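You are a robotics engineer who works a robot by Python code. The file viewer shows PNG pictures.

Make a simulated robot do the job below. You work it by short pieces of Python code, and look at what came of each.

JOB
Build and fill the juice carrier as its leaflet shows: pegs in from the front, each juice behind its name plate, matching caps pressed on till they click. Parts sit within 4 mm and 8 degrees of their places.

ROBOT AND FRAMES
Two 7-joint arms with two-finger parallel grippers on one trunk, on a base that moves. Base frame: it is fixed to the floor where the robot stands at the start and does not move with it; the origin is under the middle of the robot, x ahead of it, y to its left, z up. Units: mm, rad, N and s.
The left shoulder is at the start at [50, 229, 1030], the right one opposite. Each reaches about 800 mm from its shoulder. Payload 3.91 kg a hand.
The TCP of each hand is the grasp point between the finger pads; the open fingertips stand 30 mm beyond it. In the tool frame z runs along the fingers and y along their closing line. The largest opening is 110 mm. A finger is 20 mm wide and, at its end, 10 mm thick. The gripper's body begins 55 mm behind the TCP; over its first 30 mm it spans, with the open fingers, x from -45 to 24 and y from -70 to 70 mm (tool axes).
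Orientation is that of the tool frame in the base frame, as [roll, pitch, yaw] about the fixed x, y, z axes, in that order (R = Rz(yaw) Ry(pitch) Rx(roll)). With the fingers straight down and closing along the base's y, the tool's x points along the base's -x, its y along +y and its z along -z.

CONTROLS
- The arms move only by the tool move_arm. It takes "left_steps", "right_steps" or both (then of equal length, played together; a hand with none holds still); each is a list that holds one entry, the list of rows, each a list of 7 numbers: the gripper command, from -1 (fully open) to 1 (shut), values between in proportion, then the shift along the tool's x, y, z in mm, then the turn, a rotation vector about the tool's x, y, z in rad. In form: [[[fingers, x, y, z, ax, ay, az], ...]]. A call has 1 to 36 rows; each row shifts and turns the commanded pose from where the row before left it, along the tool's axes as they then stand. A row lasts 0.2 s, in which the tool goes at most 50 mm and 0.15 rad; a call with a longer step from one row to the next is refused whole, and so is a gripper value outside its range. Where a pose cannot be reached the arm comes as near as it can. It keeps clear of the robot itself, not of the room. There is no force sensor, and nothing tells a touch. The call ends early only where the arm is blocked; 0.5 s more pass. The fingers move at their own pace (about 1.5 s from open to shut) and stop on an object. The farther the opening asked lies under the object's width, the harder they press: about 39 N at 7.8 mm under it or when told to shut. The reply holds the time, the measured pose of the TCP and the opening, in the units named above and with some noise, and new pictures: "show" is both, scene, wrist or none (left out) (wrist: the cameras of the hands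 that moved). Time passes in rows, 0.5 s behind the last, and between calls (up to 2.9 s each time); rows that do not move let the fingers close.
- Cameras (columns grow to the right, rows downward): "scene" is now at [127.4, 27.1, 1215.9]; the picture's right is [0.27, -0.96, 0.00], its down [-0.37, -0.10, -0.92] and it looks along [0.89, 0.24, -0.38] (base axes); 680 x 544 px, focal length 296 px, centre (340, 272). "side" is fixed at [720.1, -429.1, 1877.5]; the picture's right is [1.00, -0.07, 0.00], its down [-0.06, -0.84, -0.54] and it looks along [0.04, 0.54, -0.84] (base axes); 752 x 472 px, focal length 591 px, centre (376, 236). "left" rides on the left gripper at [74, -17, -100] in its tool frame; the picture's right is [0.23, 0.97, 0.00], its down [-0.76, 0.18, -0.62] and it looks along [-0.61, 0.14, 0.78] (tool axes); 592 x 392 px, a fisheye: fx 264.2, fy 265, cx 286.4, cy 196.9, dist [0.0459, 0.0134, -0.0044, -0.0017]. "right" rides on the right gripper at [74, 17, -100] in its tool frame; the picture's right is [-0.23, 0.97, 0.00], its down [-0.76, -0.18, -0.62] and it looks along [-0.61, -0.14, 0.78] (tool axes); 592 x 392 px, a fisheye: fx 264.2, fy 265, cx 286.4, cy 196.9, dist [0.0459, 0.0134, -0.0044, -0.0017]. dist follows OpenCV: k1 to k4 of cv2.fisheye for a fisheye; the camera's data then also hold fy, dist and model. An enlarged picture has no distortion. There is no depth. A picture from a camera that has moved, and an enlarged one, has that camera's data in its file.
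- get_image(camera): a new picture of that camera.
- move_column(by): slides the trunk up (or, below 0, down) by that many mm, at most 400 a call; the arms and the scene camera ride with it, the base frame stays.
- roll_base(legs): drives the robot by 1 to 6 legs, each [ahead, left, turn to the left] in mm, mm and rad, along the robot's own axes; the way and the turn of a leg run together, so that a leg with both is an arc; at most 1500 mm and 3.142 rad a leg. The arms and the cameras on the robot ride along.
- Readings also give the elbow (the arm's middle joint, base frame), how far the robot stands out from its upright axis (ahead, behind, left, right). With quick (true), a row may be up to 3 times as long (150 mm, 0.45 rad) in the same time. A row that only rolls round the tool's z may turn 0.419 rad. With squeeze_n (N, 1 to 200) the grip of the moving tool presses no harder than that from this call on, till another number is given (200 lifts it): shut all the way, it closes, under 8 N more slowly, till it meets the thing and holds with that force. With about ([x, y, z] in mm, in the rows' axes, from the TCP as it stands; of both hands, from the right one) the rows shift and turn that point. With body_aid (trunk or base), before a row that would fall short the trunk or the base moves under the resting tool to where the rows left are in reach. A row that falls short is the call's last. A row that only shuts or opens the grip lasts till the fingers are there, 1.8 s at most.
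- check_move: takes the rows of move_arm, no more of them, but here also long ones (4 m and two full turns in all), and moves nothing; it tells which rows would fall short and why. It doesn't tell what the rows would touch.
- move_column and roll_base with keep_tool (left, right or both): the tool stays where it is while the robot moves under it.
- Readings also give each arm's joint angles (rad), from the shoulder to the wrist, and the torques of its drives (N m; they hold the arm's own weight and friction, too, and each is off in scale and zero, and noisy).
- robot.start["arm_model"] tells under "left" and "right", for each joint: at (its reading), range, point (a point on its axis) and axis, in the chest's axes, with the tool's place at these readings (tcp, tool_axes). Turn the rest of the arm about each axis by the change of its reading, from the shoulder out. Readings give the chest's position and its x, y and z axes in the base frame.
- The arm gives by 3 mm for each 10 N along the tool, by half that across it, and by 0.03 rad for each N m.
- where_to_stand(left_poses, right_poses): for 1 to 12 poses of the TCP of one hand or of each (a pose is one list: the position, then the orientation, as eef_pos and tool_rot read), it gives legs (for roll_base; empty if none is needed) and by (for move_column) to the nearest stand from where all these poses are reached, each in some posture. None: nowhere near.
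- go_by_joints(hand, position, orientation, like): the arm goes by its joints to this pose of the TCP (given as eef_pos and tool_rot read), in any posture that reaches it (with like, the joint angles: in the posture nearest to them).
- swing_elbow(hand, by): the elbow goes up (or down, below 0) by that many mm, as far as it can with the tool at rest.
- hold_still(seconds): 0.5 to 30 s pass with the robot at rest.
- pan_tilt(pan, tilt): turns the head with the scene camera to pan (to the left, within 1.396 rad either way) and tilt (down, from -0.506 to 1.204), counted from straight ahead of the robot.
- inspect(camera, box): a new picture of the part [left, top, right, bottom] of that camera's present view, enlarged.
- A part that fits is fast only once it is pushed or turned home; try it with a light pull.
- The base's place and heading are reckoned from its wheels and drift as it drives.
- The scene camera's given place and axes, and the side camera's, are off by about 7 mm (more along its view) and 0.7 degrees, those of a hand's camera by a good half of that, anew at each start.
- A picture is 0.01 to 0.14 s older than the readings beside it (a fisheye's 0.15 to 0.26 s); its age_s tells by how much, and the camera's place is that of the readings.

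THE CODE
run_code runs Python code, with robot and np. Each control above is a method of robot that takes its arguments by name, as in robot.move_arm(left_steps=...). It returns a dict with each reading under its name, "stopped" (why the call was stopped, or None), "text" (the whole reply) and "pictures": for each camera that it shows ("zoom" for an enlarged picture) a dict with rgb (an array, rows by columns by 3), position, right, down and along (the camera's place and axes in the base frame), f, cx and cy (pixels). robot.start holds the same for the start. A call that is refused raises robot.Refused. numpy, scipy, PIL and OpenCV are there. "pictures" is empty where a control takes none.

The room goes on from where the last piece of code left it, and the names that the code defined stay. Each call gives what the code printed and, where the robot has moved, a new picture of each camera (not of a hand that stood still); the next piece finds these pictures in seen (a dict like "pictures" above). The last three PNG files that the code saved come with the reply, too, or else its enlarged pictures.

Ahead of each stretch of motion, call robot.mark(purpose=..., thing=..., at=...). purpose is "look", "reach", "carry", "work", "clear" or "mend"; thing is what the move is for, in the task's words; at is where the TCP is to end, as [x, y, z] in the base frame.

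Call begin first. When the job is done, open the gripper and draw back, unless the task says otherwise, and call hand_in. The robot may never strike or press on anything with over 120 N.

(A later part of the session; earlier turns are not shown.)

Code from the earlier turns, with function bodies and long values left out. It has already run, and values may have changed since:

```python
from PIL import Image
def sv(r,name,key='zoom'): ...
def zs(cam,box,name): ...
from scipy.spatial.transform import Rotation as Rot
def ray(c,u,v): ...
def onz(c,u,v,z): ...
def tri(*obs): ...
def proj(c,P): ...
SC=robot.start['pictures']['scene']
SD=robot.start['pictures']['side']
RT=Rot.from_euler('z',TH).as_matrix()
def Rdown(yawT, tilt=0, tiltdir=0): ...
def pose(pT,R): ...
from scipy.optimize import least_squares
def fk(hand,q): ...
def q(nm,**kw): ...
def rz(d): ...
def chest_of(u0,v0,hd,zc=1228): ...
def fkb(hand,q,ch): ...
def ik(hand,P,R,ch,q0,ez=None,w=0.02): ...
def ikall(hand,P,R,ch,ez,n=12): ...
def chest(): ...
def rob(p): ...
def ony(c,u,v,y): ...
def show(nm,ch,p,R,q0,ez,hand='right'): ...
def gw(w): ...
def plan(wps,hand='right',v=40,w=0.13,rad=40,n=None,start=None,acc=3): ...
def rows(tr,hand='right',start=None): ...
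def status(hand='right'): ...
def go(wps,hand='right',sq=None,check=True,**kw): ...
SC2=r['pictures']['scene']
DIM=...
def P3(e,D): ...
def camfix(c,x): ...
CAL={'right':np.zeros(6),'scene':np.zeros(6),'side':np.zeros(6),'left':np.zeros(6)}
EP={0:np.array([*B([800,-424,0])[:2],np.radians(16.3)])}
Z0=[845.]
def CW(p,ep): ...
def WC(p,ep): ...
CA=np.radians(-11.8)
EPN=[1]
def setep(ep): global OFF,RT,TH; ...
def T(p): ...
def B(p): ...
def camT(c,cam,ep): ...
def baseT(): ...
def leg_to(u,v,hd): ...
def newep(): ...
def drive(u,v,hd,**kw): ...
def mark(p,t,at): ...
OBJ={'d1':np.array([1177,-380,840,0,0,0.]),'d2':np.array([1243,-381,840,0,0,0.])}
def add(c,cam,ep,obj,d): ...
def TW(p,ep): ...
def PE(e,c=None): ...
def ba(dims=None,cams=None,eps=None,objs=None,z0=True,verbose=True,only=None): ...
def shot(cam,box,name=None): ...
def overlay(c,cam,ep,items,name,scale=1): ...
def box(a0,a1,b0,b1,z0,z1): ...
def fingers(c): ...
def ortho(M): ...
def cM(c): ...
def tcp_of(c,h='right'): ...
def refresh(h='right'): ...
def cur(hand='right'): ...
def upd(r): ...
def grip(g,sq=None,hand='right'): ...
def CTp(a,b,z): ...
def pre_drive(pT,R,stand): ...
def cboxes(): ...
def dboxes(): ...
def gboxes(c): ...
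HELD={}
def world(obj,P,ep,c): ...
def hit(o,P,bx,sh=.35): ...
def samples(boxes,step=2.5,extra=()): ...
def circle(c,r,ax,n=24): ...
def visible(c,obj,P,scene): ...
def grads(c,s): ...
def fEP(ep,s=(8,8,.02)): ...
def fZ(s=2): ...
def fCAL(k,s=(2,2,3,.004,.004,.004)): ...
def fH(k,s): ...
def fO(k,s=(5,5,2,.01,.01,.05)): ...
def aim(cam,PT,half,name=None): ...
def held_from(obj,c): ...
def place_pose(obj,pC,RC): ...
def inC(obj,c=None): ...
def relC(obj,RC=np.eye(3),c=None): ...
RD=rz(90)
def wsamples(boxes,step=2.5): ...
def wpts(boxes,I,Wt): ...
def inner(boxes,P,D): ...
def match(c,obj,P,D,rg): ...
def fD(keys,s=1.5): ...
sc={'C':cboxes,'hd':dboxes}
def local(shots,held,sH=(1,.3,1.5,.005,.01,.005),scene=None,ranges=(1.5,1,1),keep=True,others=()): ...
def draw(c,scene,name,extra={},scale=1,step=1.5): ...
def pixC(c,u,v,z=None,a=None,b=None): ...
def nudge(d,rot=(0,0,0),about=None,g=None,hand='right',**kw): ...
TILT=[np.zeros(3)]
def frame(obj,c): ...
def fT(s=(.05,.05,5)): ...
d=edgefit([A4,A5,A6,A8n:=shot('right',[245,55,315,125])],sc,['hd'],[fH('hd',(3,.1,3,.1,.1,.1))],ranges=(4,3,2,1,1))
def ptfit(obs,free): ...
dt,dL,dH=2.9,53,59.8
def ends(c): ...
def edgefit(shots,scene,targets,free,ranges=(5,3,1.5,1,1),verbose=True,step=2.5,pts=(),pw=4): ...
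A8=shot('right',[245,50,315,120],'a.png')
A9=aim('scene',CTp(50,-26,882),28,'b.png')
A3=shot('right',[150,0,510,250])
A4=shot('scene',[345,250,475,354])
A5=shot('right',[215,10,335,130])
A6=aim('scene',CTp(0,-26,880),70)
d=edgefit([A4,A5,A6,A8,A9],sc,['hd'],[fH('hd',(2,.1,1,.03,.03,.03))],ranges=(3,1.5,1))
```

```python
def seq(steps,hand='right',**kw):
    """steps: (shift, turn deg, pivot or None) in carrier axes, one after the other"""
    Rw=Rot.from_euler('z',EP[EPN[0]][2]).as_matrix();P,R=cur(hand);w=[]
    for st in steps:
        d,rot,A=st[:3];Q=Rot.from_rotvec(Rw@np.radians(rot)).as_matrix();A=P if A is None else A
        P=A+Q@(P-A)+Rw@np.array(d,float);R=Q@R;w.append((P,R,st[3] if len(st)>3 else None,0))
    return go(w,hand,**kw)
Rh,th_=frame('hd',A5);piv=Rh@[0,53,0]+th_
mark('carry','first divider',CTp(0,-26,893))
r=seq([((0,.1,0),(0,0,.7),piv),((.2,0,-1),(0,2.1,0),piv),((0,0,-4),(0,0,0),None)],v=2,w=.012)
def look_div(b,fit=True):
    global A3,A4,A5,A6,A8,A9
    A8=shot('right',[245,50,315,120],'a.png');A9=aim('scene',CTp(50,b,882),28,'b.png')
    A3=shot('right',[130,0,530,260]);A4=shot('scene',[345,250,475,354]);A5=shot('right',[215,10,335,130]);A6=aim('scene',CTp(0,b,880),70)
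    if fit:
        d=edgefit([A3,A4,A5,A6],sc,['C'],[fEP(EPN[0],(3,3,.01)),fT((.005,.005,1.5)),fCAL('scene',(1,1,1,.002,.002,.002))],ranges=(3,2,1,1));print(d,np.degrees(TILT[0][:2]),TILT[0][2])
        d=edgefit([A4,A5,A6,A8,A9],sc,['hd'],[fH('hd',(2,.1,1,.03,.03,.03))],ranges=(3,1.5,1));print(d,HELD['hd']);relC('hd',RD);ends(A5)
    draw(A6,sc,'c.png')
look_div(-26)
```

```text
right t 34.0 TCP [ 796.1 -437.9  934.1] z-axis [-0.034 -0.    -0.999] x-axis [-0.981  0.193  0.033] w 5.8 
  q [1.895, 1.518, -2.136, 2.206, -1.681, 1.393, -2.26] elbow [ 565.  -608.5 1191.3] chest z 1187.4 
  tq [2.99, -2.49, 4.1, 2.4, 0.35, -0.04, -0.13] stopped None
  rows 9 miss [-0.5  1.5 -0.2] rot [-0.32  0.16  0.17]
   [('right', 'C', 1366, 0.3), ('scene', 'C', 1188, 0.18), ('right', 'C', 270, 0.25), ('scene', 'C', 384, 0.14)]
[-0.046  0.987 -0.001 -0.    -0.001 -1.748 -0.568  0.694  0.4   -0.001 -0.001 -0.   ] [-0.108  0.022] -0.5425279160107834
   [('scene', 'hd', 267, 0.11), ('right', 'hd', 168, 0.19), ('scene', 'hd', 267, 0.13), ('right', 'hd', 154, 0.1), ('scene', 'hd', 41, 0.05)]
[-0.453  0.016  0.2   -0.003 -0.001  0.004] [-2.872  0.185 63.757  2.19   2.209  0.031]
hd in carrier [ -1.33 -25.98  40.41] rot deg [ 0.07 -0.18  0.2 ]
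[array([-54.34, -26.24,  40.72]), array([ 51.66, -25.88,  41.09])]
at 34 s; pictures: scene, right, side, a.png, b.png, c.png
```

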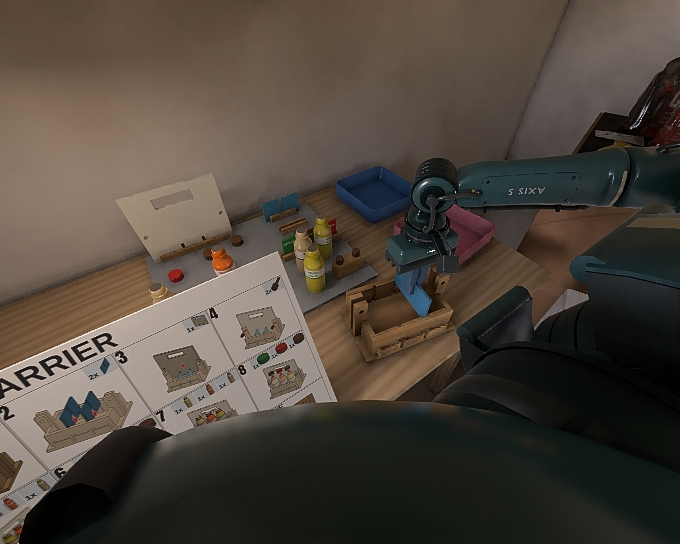

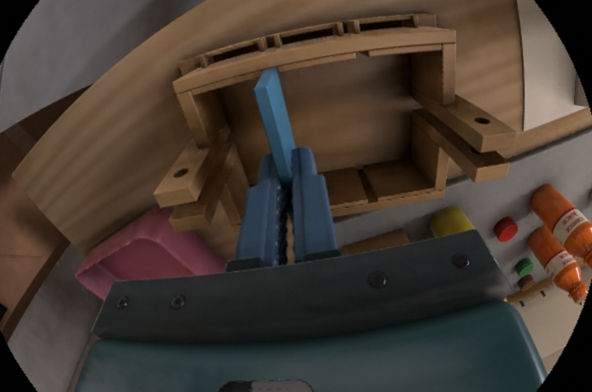

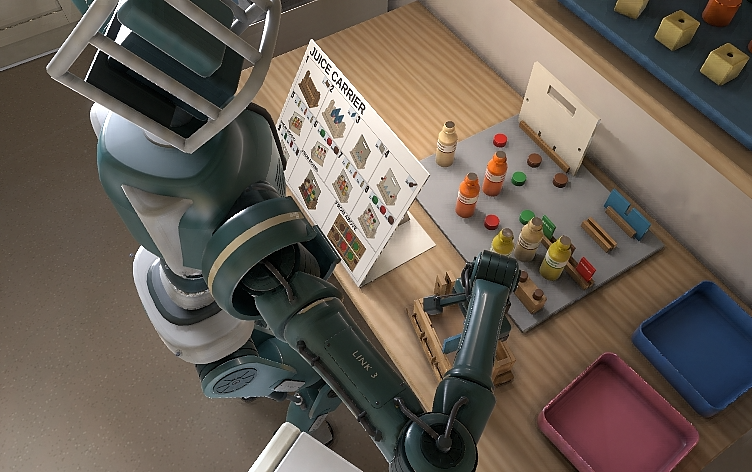

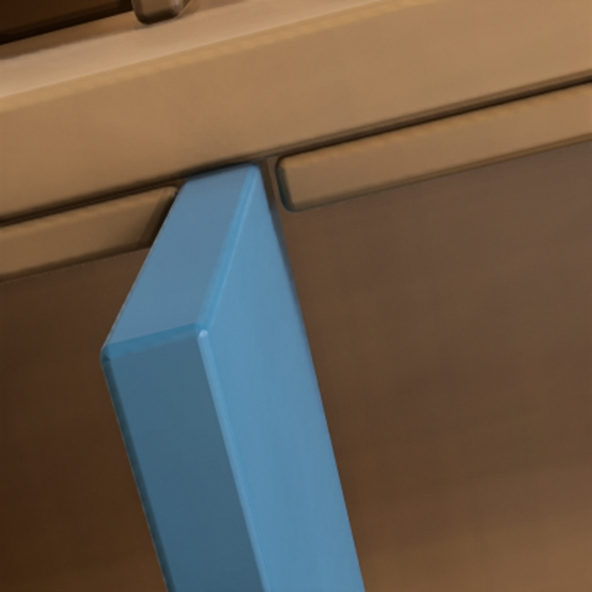

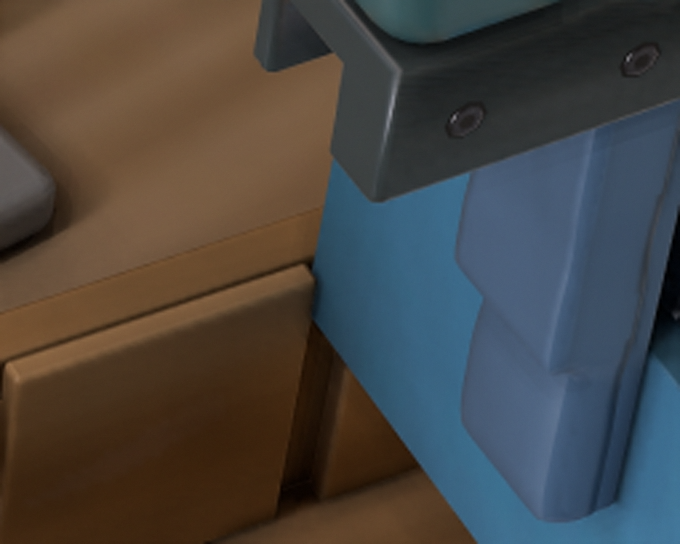

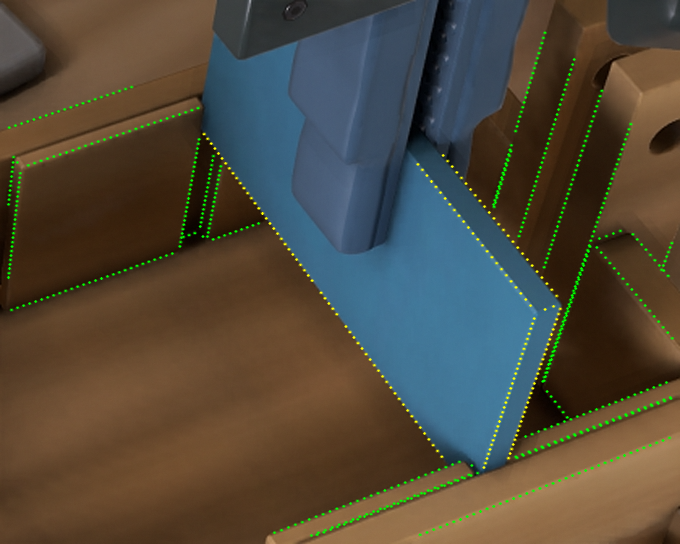

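```python
mark('work','first divider: press home',CTp(0,-26,893))
r=seq([((.4,0,-36),(0,0,0),None)],v=9)
relC('hd',RD)
r=nudge([0,0,-8],v=3)
look_div(-26)
```

```text
right t 35.6 TCP [ 797.  -439.4  898.1] z-axis [-0.034  0.002 -0.999] x-axis [-0.98   0.194  0.034] w 5.8 
  q [1.805, 1.477, -2.18, 2.166, -1.745, 1.274, -2.244] elbow [ 574.6 -611.5 1186.8] chest z 1187.4 
  tq [3.63, -3.05, 4.29, 2.5, 0.2, -0.17, -0.19] stopped None
  rows 7 miss [ 0.9 -0.6  0. ] rot [ 0.12  0.02 -0.06]
hd in carrier [  0.04 -26.25   4.42] rot deg [ 0.18 -0.13  0.14]
right t 36.7 TCP [ 796.5 -440.1  894.9] z-axis [-0.037  0.003 -0.999] x-axis [-0.98   0.193  0.037] w 5.8 
  q [1.791, 1.47, -2.182, 2.154, -1.747, 1.257, -2.248] elbow [ 577.8 -608.5 1185.8] chest z 1188.3 
  tq [0.35, -2.2, 2.13, 1.71, -0.19, -0.52, -0.18] stopped None
  rows 5 miss [-0.5 -0.6  4.7] rot [0.08 0.18 0.02]
   [('right', 'C', 1208, 0.22), ('scene', 'C', 1053, 0.15), ('right', 'C', 195, 0.19), ('scene', 'C', 253, 0.15)]
[ 0.212 -0.768  0.002  0.     0.     2.177  0.277 -0.601 -0.424  0.002  0.001 -0.   ] [-0.103  0.025] 1.6344203083728648
   [('scene', 'hd', 96, 0.22), ('right', 'hd', 51, 0.1), ('scene', 'hd', 96, 0.21), ('right', 'hd', 44, 0.1)]
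[ 0.139  0.002 -0.152  0.001  0.    -0.005] [-2.732  0.187 63.605  2.191  2.209  0.026]
hd in carrier [ -0.71 -26.11   1.32] rot deg [0.31 0.23 0.1 ]
[array([-53.71, -26.21,  -0.17]), array([ 52.29, -26.02,  -0.55])]
at 37 s; pictures: scene, right, side, a.png, b.png, c.png
```

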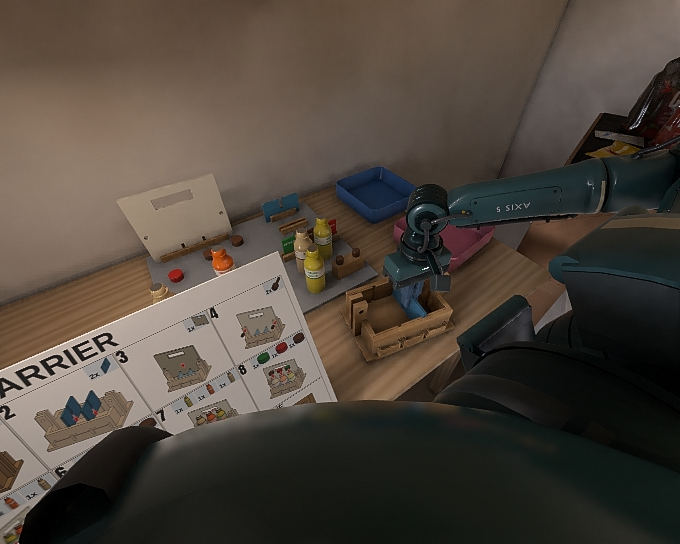

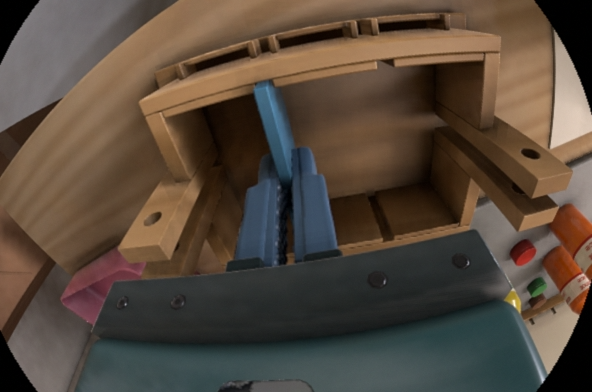

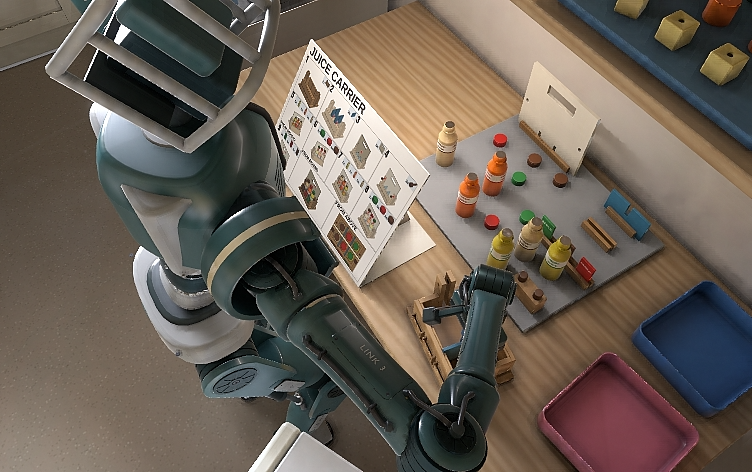

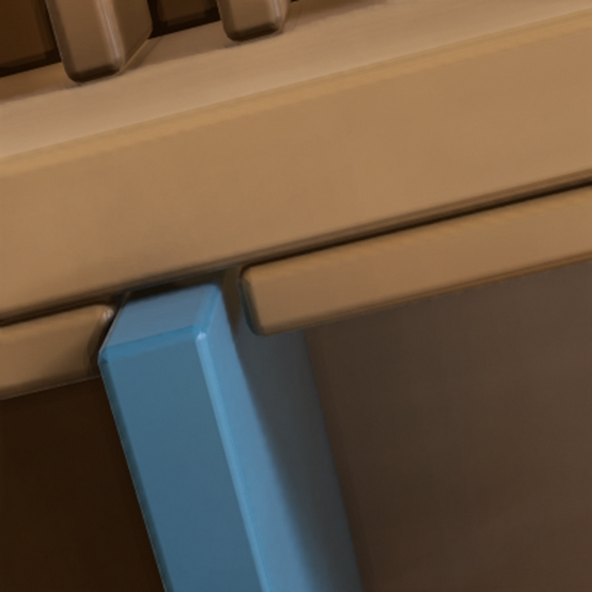

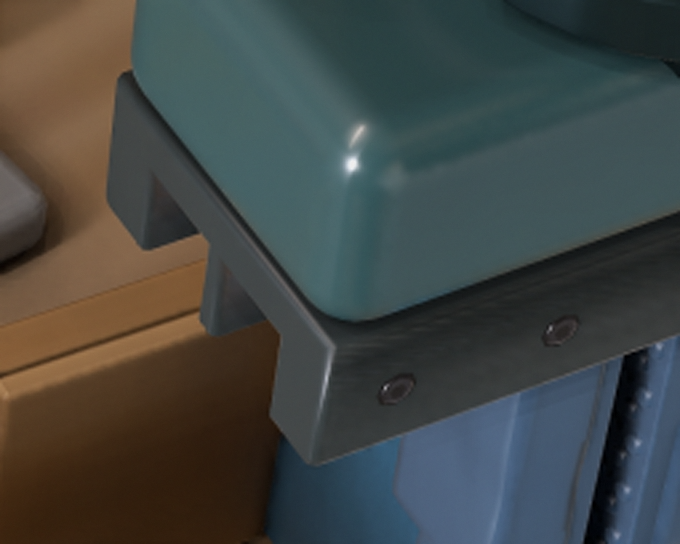

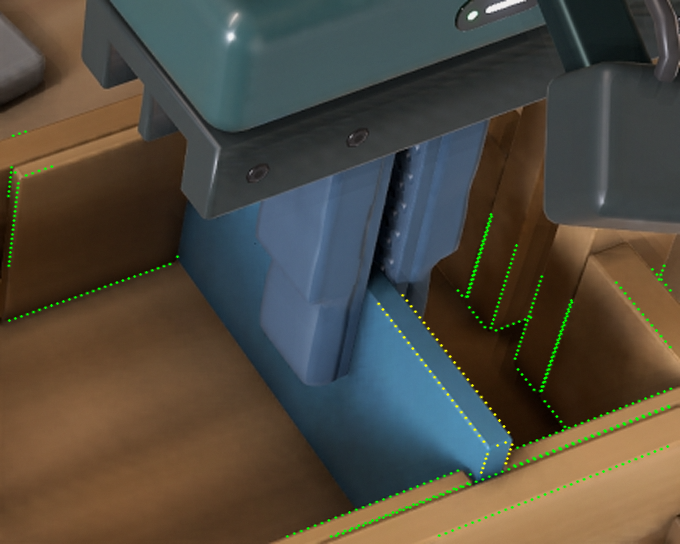

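```python
TILT[0]=np.zeros(3);Z0[0]=830.5
mark('clear','first divider',CTp(0,-26,1010))
r=seq([((0,0,3),(0,0,0),None,gw(14)),((0,0,3),(0,0,0),None,gw(24)),((0,0,50),(0,0,0),None,gw(34)),((10,0,70),(0,-2,0),None,gw(36))],v=30)
OBJ['D1']=np.r_[CTp(0,-26,Z0[0]),0,0,CA+np.pi/2]
c=shot('right',[60,0,460,260],'a.png');E1=c
```

```text
right t 38.7 TCP [ 805.3 -439.8 1015.8] z-axis [-0.002 -0.008 -1.   ] x-axis [-0.981  0.193  0.001] w 35.9 
  q [1.97, 1.532, -1.913, 2.215, -1.527, 1.614, -2.272] elbow [ 560.3 -609.9 1193.6] chest z 1187.8 
  tq [3.49, -4.19, 4.87, 0.47, 0.06, -0.16, -0.14] stopped None
  rows 7 miss [-1.1  1.5 -5.1] rot [-0.22 -0.05  0.08]
at 39 s; pictures: scene, right, side, a.png
```

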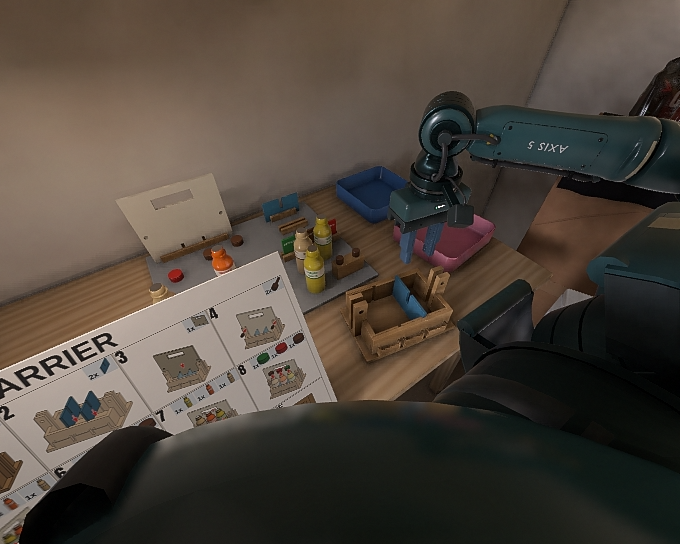

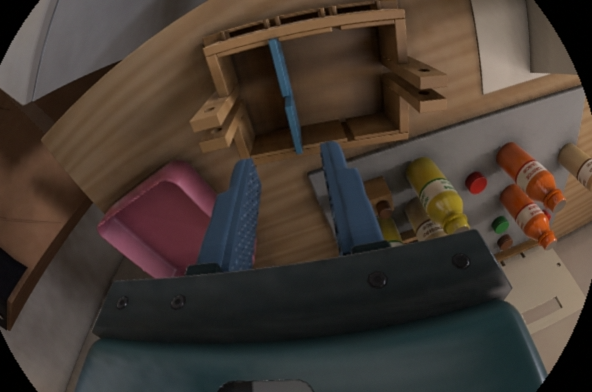

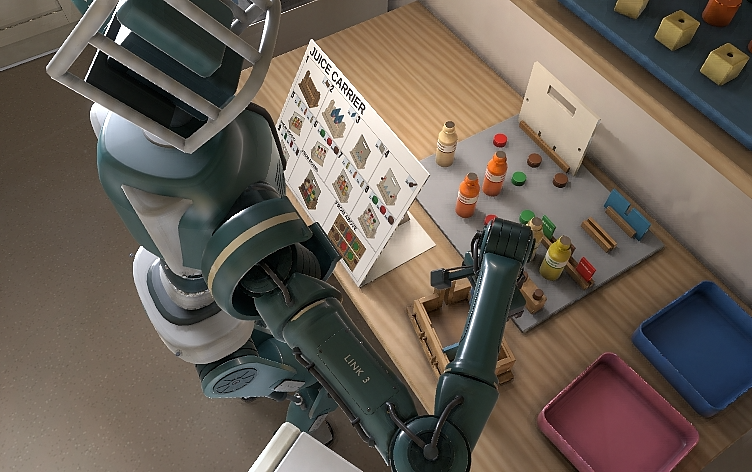

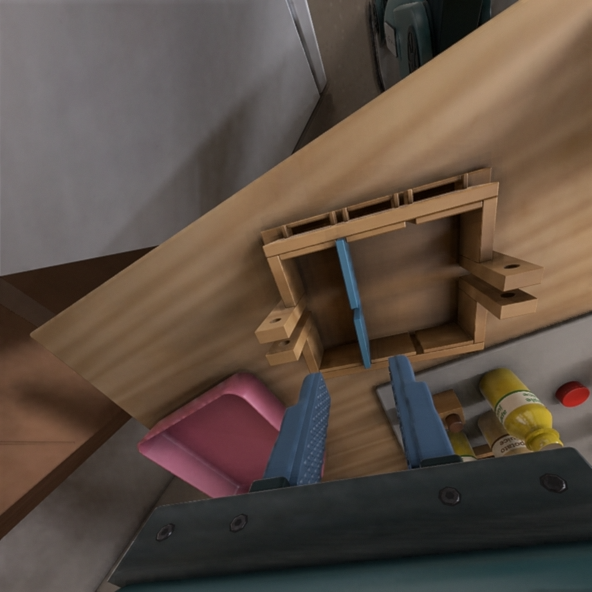

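```python
def pixT(c,u,v,z): return np.round(onz(camT(c,c['cam'],c['ep']),u,v,z),1)
print([pixT(E1,*p,822.5) for p in [(31,334),(290,157),(519,0)]],'washer floor',pixT(E1,322,92,0),pixT(E1,300,30,400))
sd=camT(SD,'side',0);print('washer',onz(sd,286,423,850),'edge',onz(sd,466,471,822.5),'leaflet',tri((camT(SC,'scene',0),349,202),(sd,429,176),(camT(SC2,'scene',1),256,236)))
print(OBJ['d2'],baseT())
def clear_hip(u0,h): 
    h=np.radians(h);return max(u0+47*np.cos(h)+205*np.sin(h),u0-15*np.cos(h)+141*np.sin(h)+80)
for u0,v0,h in [(535,-80,22),(545,-80,22),(555,-80,18),(530,-85,28),(545,-90,22)]:
    s=np.array([u0,v0,1188])+rz(h)@[50,-229,0];print(u0,v0,h,'hip',round(clear_hip(u0,h)),'reach',round(np.linalg.norm(s-[1255,-381,1085])),'heel',np.round(np.array([u0,v0,0])+rz(h)@[-150,-190,0]))
```

```text
[array([ 682.5, -809.9,  822.5]), array([ 682.6, -445.9,  822.5]), array([ 682.4, -274.2,  822.5])] washer floor [ 464.7 -401.7    0. ] [ 489.3 -404.8  400. ]
washer [ 449.299 -382.852  850.   ] edge [ 671.405 -608.473  822.5  ] leaflet (array([ 848.055, -211.018, 1083.729]), [1.4, 1.2, 1.8])
[1255.3   -381.325  832.814    0.002   -0.006   -0.017] (array([482.9, -67.5]), np.float64(-0.62))
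535 -80 22 hip 655 reach 606 heel [ 467. -312.    0.]
545 -80 22 hip 665 reach 597 heel [ 477. -312.    0.]
555 -80 18 hip 664 reach 599 heel [ 471. -307.    0.]
530 -85 28 hip 668 reach 594 heel [ 487. -323.    0.]
545 -90 22 hip 665 reach 595 heel [ 477. -322.    0.]
at 39 s; pictures: none, as the robot has not moved
```

```python
mark('reach','second divider',[1255,-381,893])
r=drive(545,-88,22);status()
r=go([(B([1200,-385,1025]),Rdown(-70),gw(36)),(B([1250,-381,965]),Rdown(-91),gw(34))])
H3=shot('right',[200,20,400,220],'a.png');S4=aim('scene',[1255,-381,880],110,'b.png')
```

```text
base (array([510.3, -84.2]), np.float64(9.4)) ep 4 stopped in leg 1: the robot was blocked (the scanner: something stands in the base's way); the commanded pose is now the measured one
right t 42.8 TCP [ 891.1 -392.  1015.6] z-axis [-0.001 -0.008 -1.   ] x-axis [-1.     0.025  0.001] w 35.9 
  q [1.97, 1.532, -1.913, 2.215, -1.527, 1.614, -2.272] elbow [ 678.7 -599.8 1191.3] chest z 1187.3 
  tq [3.91, -3.9, 4.96, 0.9, 0.07, -0.09, -0.16] stopped stopped in leg 1: the robot was blocked (the scanner: something stands in the base's way); the commanded pose is now the measured one
NOT MOVED: right hand would fall short: row 12, 13, 14, 15 (row 12: the arm is stretched; short by 18.0 mm and 0.087 rad; no clear posture reaches the last pose from here; it does with the base 100.0 mm ahead and 0.0 to the left; it does with the tool turned by [0.227, -0.471, 0.0] rad about the base axes; with body_aid the robot looks for a place from which the rows are in reach)
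at 43 s; pictures: scene, right, left, side, a.png, b.png
```

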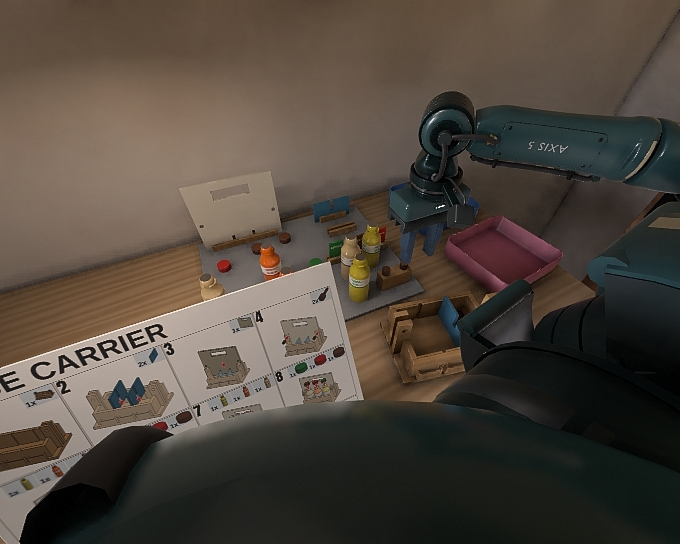

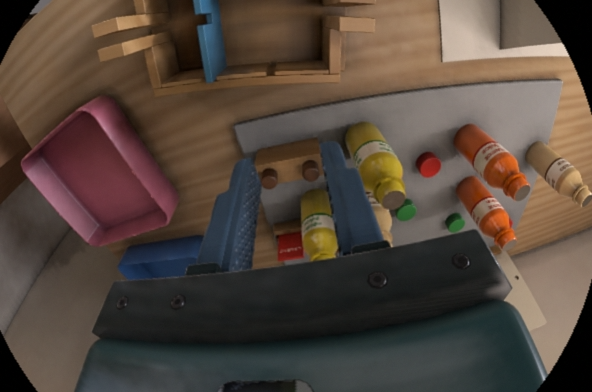

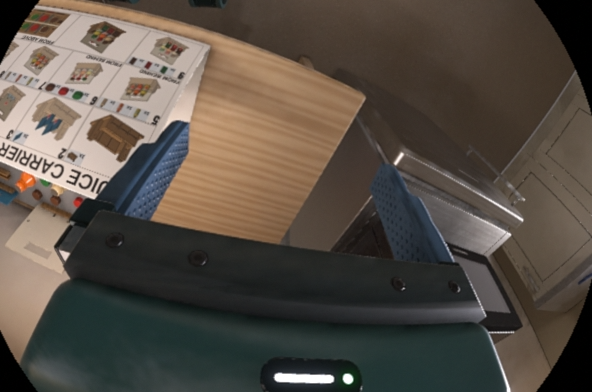

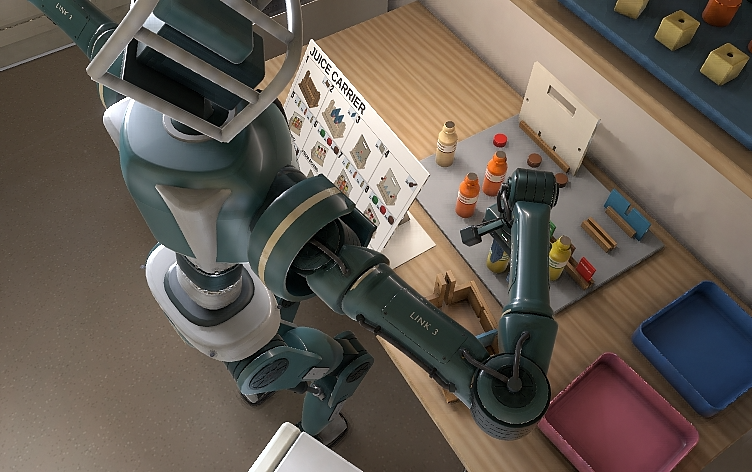

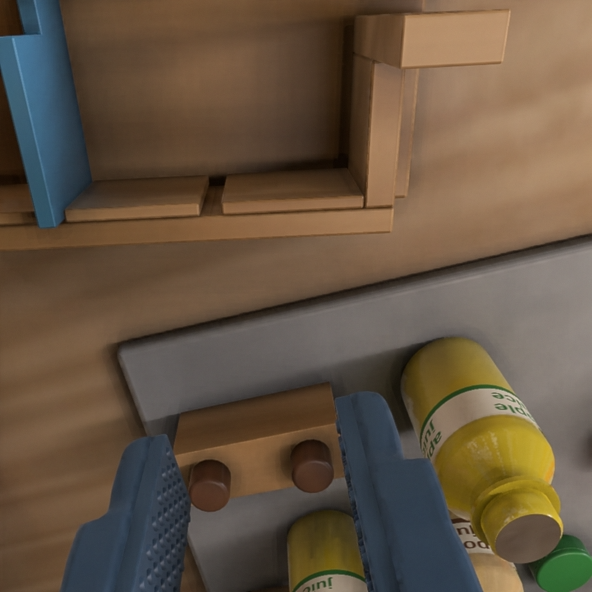

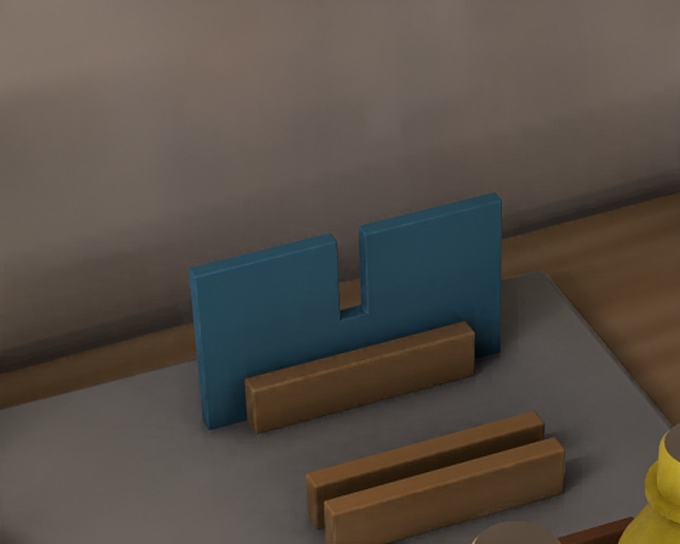

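```python
PEGV=H3
r=drive(544,-76,23.5);status()
if not r['stopped']:
    r=go([(B([1200,-385,1025]),Rdown(-70),gw(36)),(B([1250,-381,965]),Rdown(-91),gw(34))])
    H3=shot('right',[200,20,400,220],'a.png');S4=aim('scene',[1255,-381,880],110,'b.png')
```

```text
base (array([535.8, -81. ]), np.float64(18.05)) ep 5 stopped in leg 1: the robot was blocked (the scanner: something stands in the base's way); the commanded pose is now the measured one
right t 46.5 TCP [ 954.7 -327.6 1015.8] z-axis [ 0.    -0.007 -1.   ] x-axis [-0.992 -0.123  0.001] w 35.9 
  q [1.97, 1.532, -1.913, 2.215, -1.527, 1.614, -2.272] elbow [ 773.  -566.9 1194.1] chest z 1188.9 
  tq [3.97, -3.68, 5.08, 0.76, 0.04, -0.06, -0.11] stopped stopped in leg 1: the robot was blocked (the scanner: something stands in the base's way); the commanded pose is now the measured one
at 47 s; pictures: scene, right, left, side
```

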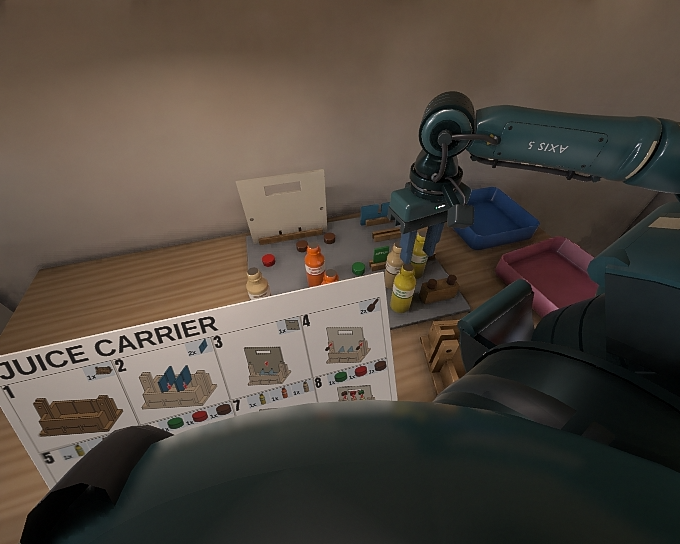

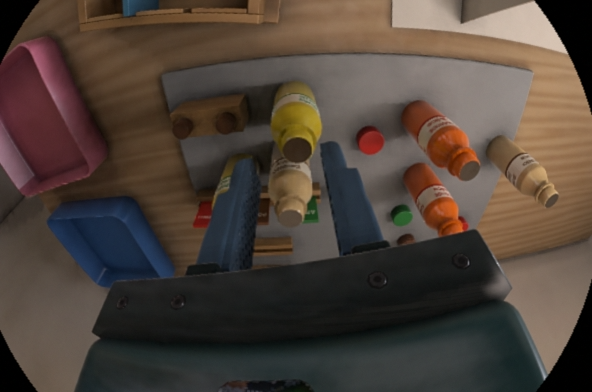

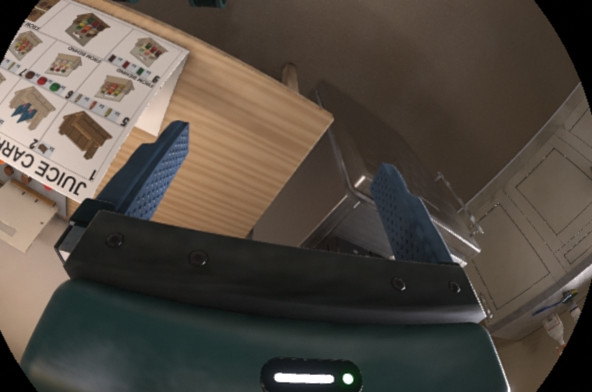

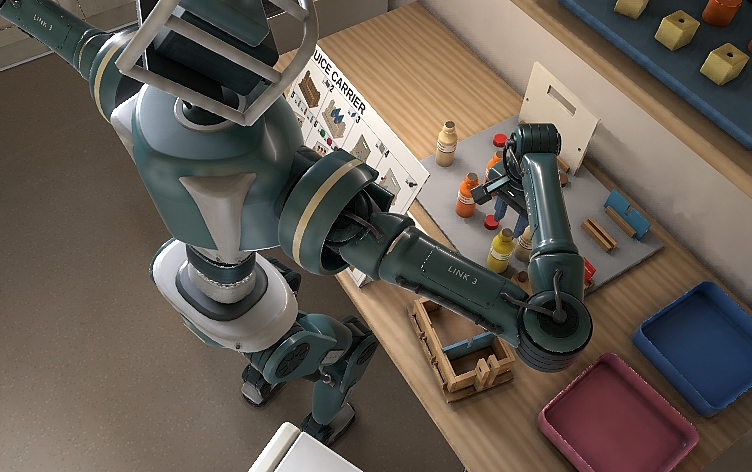

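```python
BV=shot('right',[150,40,590,300])
r=drive(555,-66,21);status()
if not r['stopped']:
    r=go([(B([1200,-385,1025]),Rdown(-70),gw(36)),(B([1250,-381,965]),Rdown(-91),gw(34))])
    H3=shot('right',[200,20,400,220],'a.png');S4=aim('scene',[1255,-381,880],110,'b.png')
```

```text
base (array([535.8, -81. ]), np.float64(18.05)) ep 6 stopped in leg 1: the robot was blocked (the scanner: something stands in the base's way); the commanded pose is now the measured one
right t 48.2 TCP [ 954.7 -327.6 1015.8] z-axis [-0.    -0.007 -1.   ] x-axis [-0.992 -0.124  0.001] w 35.9 
  q [1.97, 1.532, -1.913, 2.215, -1.527, 1.614, -2.272] elbow [ 773.  -566.9 1194.1] chest z 1188.9 
  tq [3.93, -3.81, 4.95, 1.13, 0.02, -0.1, -0.12] stopped stopped in leg 1: the robot was blocked (the scanner: something stands in the base's way); the commanded pose is now the measured one
at 48 s; pictures: scene, side, 221_zoom.png
```

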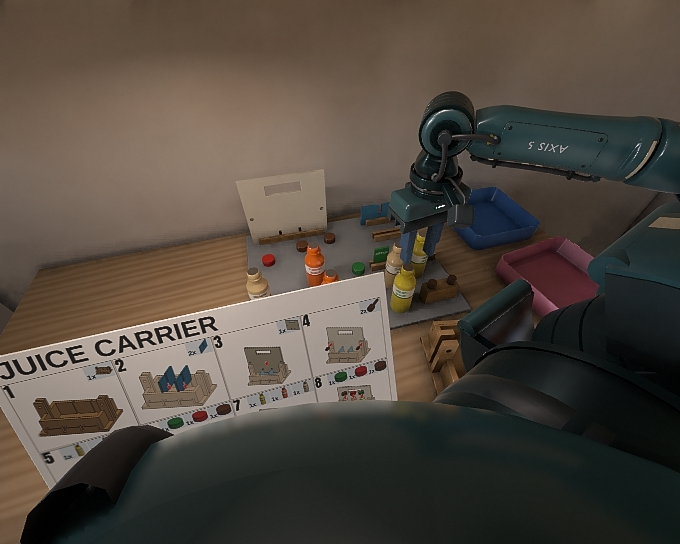

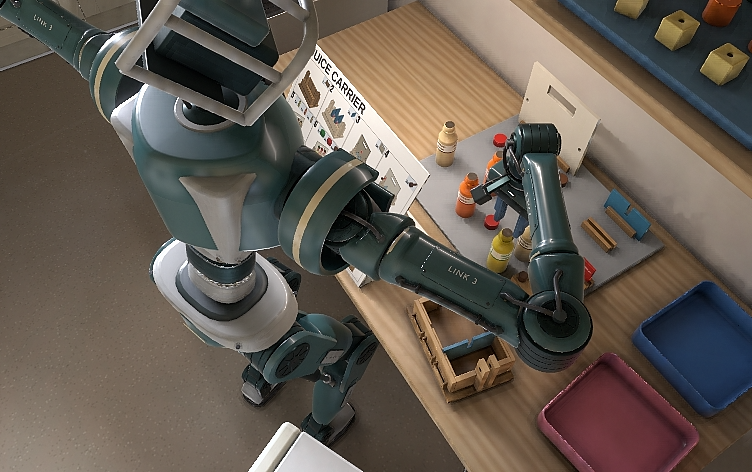

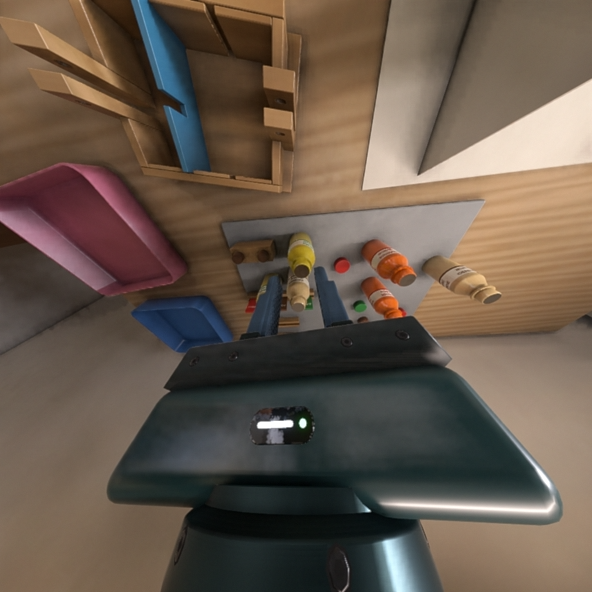

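```python
r=drive(563,-55,baseT()[1]);status()
if not r['stopped']:
    r=go([(B([1200,-385,1025]),Rdown(-70),gw(36)),(B([1250,-381,965]),Rdown(-91),gw(34))])
    H3=shot('right',[200,20,400,220],'a.png');S4=aim('scene',[1255,-381,880],110,'b.png')
```

```text
base (array([535.8, -81. ]), np.float64(18.05)) ep 7 stopped in leg 1: the robot was blocked (the scanner: something stands in the base's way); the commanded pose is now the measured one
right t 49.9 TCP [ 954.7 -327.6 1015.8] z-axis [ 0.    -0.007 -1.   ] x-axis [-0.992 -0.124  0.001] w 35.9 
  q [1.97, 1.532, -1.913, 2.215, -1.527, 1.614, -2.272] elbow [ 773.  -566.9 1194.1] chest z 1188.9 
  tq [3.82, -3.84, 5.16, 0.65, 0.05, -0.07, -0.11] stopped stopped in leg 1: the robot was blocked (the scanner: something stands in the base's way); the commanded pose is now the measured one
at 50 s; pictures: scene, side
```

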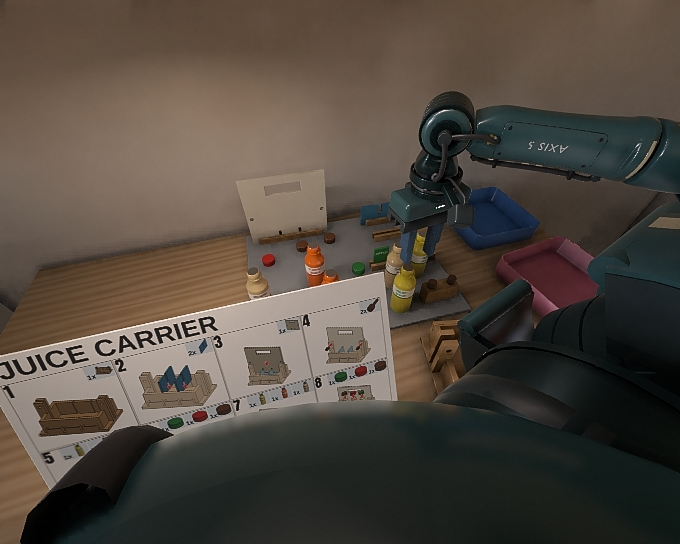

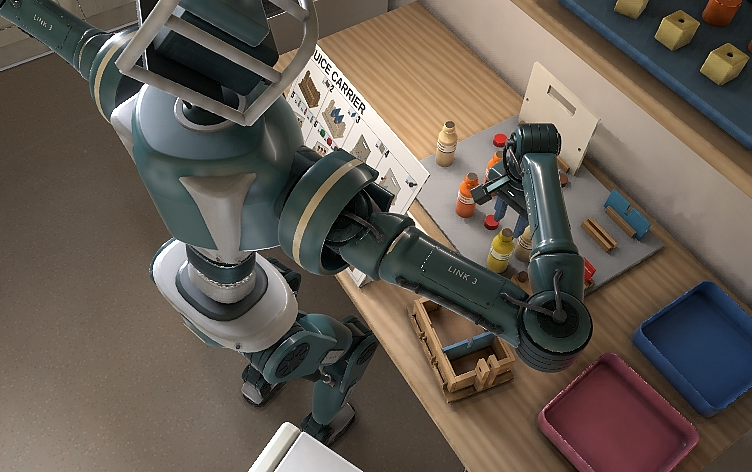

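```python
S5=aim('scene',[1215,-381,860],130,'a.png');S5['scene']={'d2':dboxes}
o0=OBJ['d2'].copy();d=edgefit([S5],{'d2':dboxes},['d2'],[fO('d2',(8,8,.01,.001,.001,.001))],ranges=(8,5,2,1));print('d2 by the head camera',OBJ['d2']);
draw(S5,{'d2':dboxes},'a.png');OBJ['d2']=o0
for nm,pp in dict(div=pose([1255,-381,893],Rdown(-91)),lean=pose([1252,-381,898],Rdown(-91,3,0)),board=pose([1255,-135,990],Rdown(-91))).items():
    r=robot.where_to_stand(right_poses=[pp]);print(nm,r['text'].replace('\n',' '))
def chk(wps,**kw):
    rw=rows(plan(wps,**kw));return robot.check_move(right_steps=[rw[:36]])['text']
for lean,tl,v in [(0,0,-381),(2,0,-381),(3,0,-381),(4,0,-381),(2,15,-381),(3,15,-381),(3,25,-381)]:
    R=RT@Rot.from_euler('y',-lean,degrees=True).as_matrix()@RT.T@Rdown(-91,tl,-90)
    print(lean,tl,chk([(B([1200,-385,1025]),R,None),(B([1255-lean*1.1,v,960]),R,None),(B([1255-lean*1.1,v,898]),R,None)])[:330])
c,Rc=chest();print('shoulder',T(c+Rc@[50,-229,0]))
z=shot('side',[230,250,400,400],'b.png')
```

```text
[('scene', 'd2', 159, 0.2)]
d2 by the head camera [1255.399 -386.233  832.814    0.002   -0.006   -0.017]
div legs: None by: None
lean legs: None by: None
board legs: [[0.0, 150.0, 0.0], [0.0, 0.0, 1.047]] by: 0.0
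0 0 right hand would fall short: row 18 (row 18: joint 4 at its end (1 is at the shoulder); short by 27.0 mm and 0.0 rad; no clear posture reaches the last pose from here; it does with the base 100.0 mm ahead and 0.0 to the left; it does with the tool turned by [0.227, -0.471, 0.0] rad about the base axes; with body_aid the robot lo
2 0 every row is in reach
3 0 every row is in reach
4 0 every row is in reach
2 15 every row is in reach
3 15 every row is in reach
3 25 every row is in reach
shoulder [ 649.4 -282.3 1188.9]
at 50 s; pictures: scene, side, a.png, b.png
```

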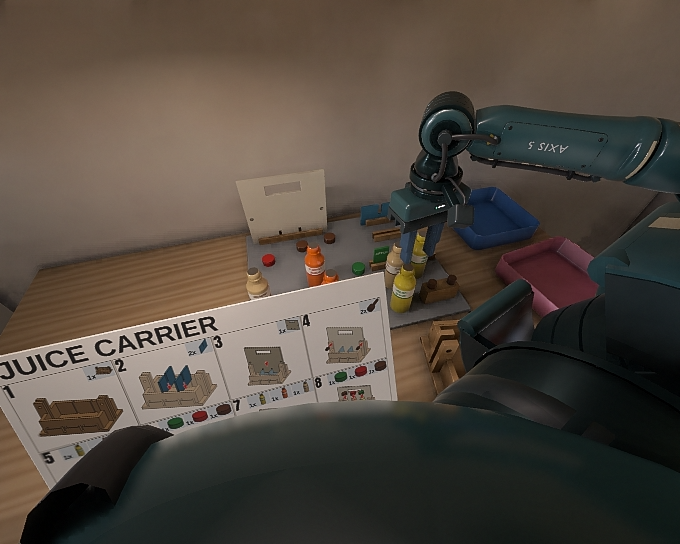

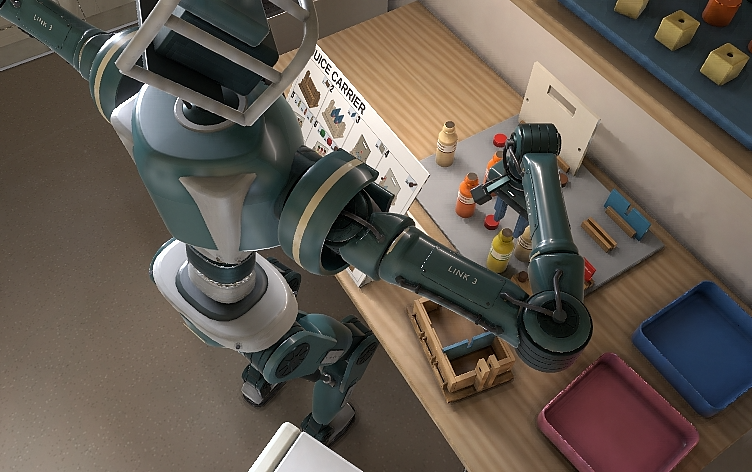

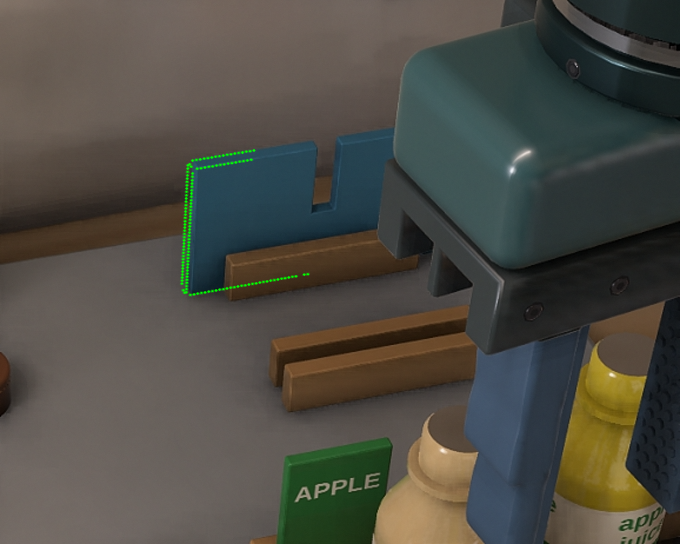

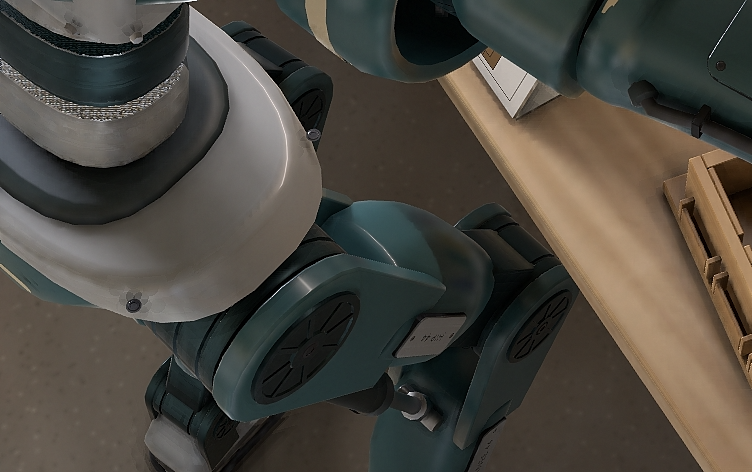

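```python
def lean(R,d): return RT@Rot.from_euler('y',-d,degrees=True).as_matrix()@RT.T@R
r=go([(B([1170,-385,1025]),lean(Rdown(-70),3),gw(36)),(B([1246,-385,955]),lean(Rdown(-91),3),gw(36))],v=35)
H3=shot('right',[200,20,400,220],'a.png');S4=aim('scene',[1255,-385,880],110,'b.png')
```

```text
right t 53.6 TCP [1246.6 -384.8  954.9] z-axis [ 0.049 -0.001 -0.999] x-axis [ 0.018  1.    -0.   ] w 35.9 
  q [1.592, 0.75, -1.895, 0.564, -1.304, 1.368, -1.449] elbow [ 941.1 -395.6 1187. ] chest z 1185.0 
  tq [12.37, 0.03, 2.9, -0.26, -0.03, -0.23, -0.1] stopped None
  rows 16 miss [ 0.6  0.2 -0.1] rot [-0.07  0.17 -0.04]
at 54 s; pictures: scene, right, side, a.png, b.png
```

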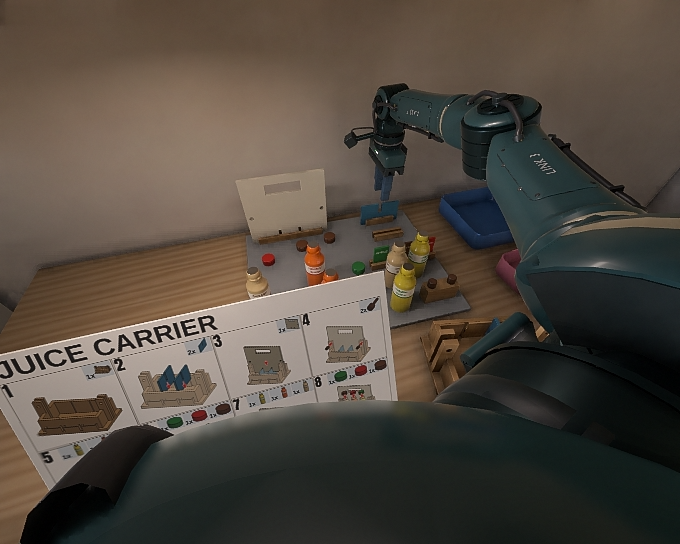

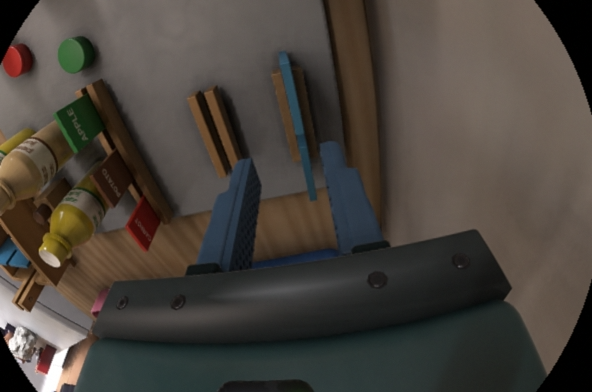

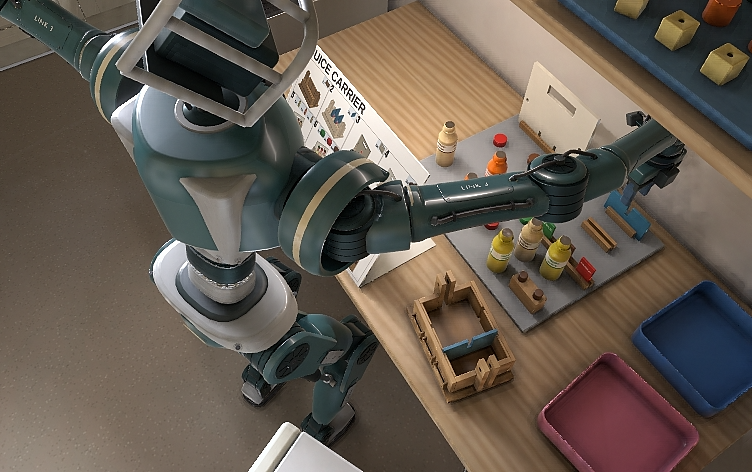

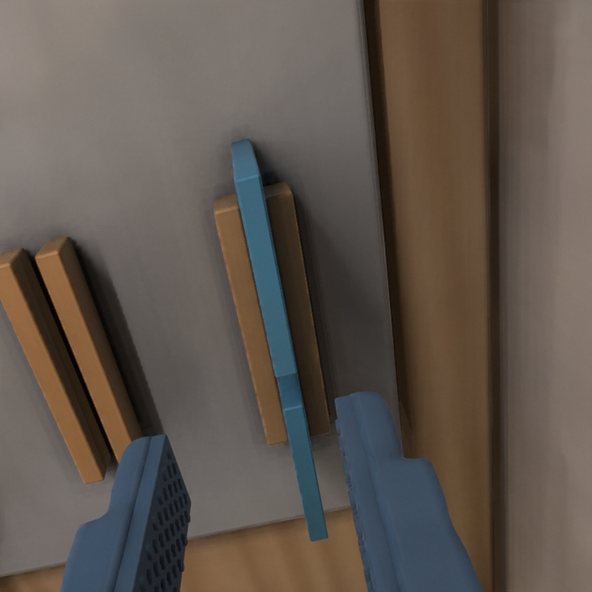

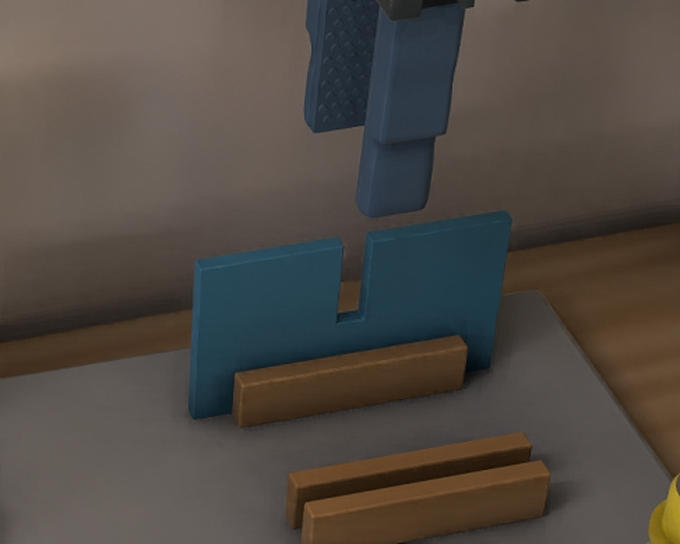

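```python
s2={'d2':dboxes}
ptfit([(H3,'d2',(-dt,dL,dH),(236,181)),(H3,'d2',(dt,dL,dH),(260,177)),(H3,'d2',(-dt,-dL,dH),(311,542)),(H3,'d2',(dt,-dL,dH),(327,539)),(H3,'d2',(-dt,dL,0),(232,144)),(S4,'d2',(-dt,dL,dH),(198,265)),(S4,'d2',(-dt,-dL,dH),(512,216)),(S4,'d2',(-dt,dL,0),(193,419))],[fO('d2',(8,8,2,.003,.01,.03)),fCAL('scene',(1,1,1,.002,.002,.002))])
print(edgefit([H3,S4],s2,['d2'],[fO('d2',(2,2,1,.003,.01,.02)),fCAL('scene',(1,1,1,.002,.002,.002)),fD(['dL','dH','dt'],.5)],ranges=(1.5,1,1)));print(OBJ['d2'],DIM['dL'],DIM['dH'],DIM['dt'])
o=OBJ['d2'];Rg=lean(Rdown(-90+np.degrees(o[5])),2.8);pg=np.array([o[0]-2.7,o[1],o[2]+62])
print(chk([(B(pg+[-1.5,0,35]),Rg,gw(28),10),(B(pg),Rg,gw(22))],v=15))
```

```text
res px [-0.6  1.2  1.  -1.2 -0.8  0.5  1.   0.  -1.  -0.2  1.9  0.9 -1.7  1.3 -0.4 -2.4]
   [('right', 'd2', 457, 0.07), ('scene', 'd2', 577, 0.14)]
[ 0.068 -0.052 -0.255 -0.    -0.002  0.004 -0.07  -0.173  0.067  0.    -0.     0.     0.159 -0.08   0.185]
[1258.219 -388.501  831.549    0.      -0.004   -0.032] 53.199155898542216 59.4111024674958 3.0061069936086087
right hand would fall short: row 7 (row 7: the arm is stretched; short by 4.0 mm and 0.0 rad; the last pose is in reach with the trunk moved by -50.0 mm; with body_aid the robot looks for a place from which the rows are in reach)
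at 54 s; pictures: scene, side
```

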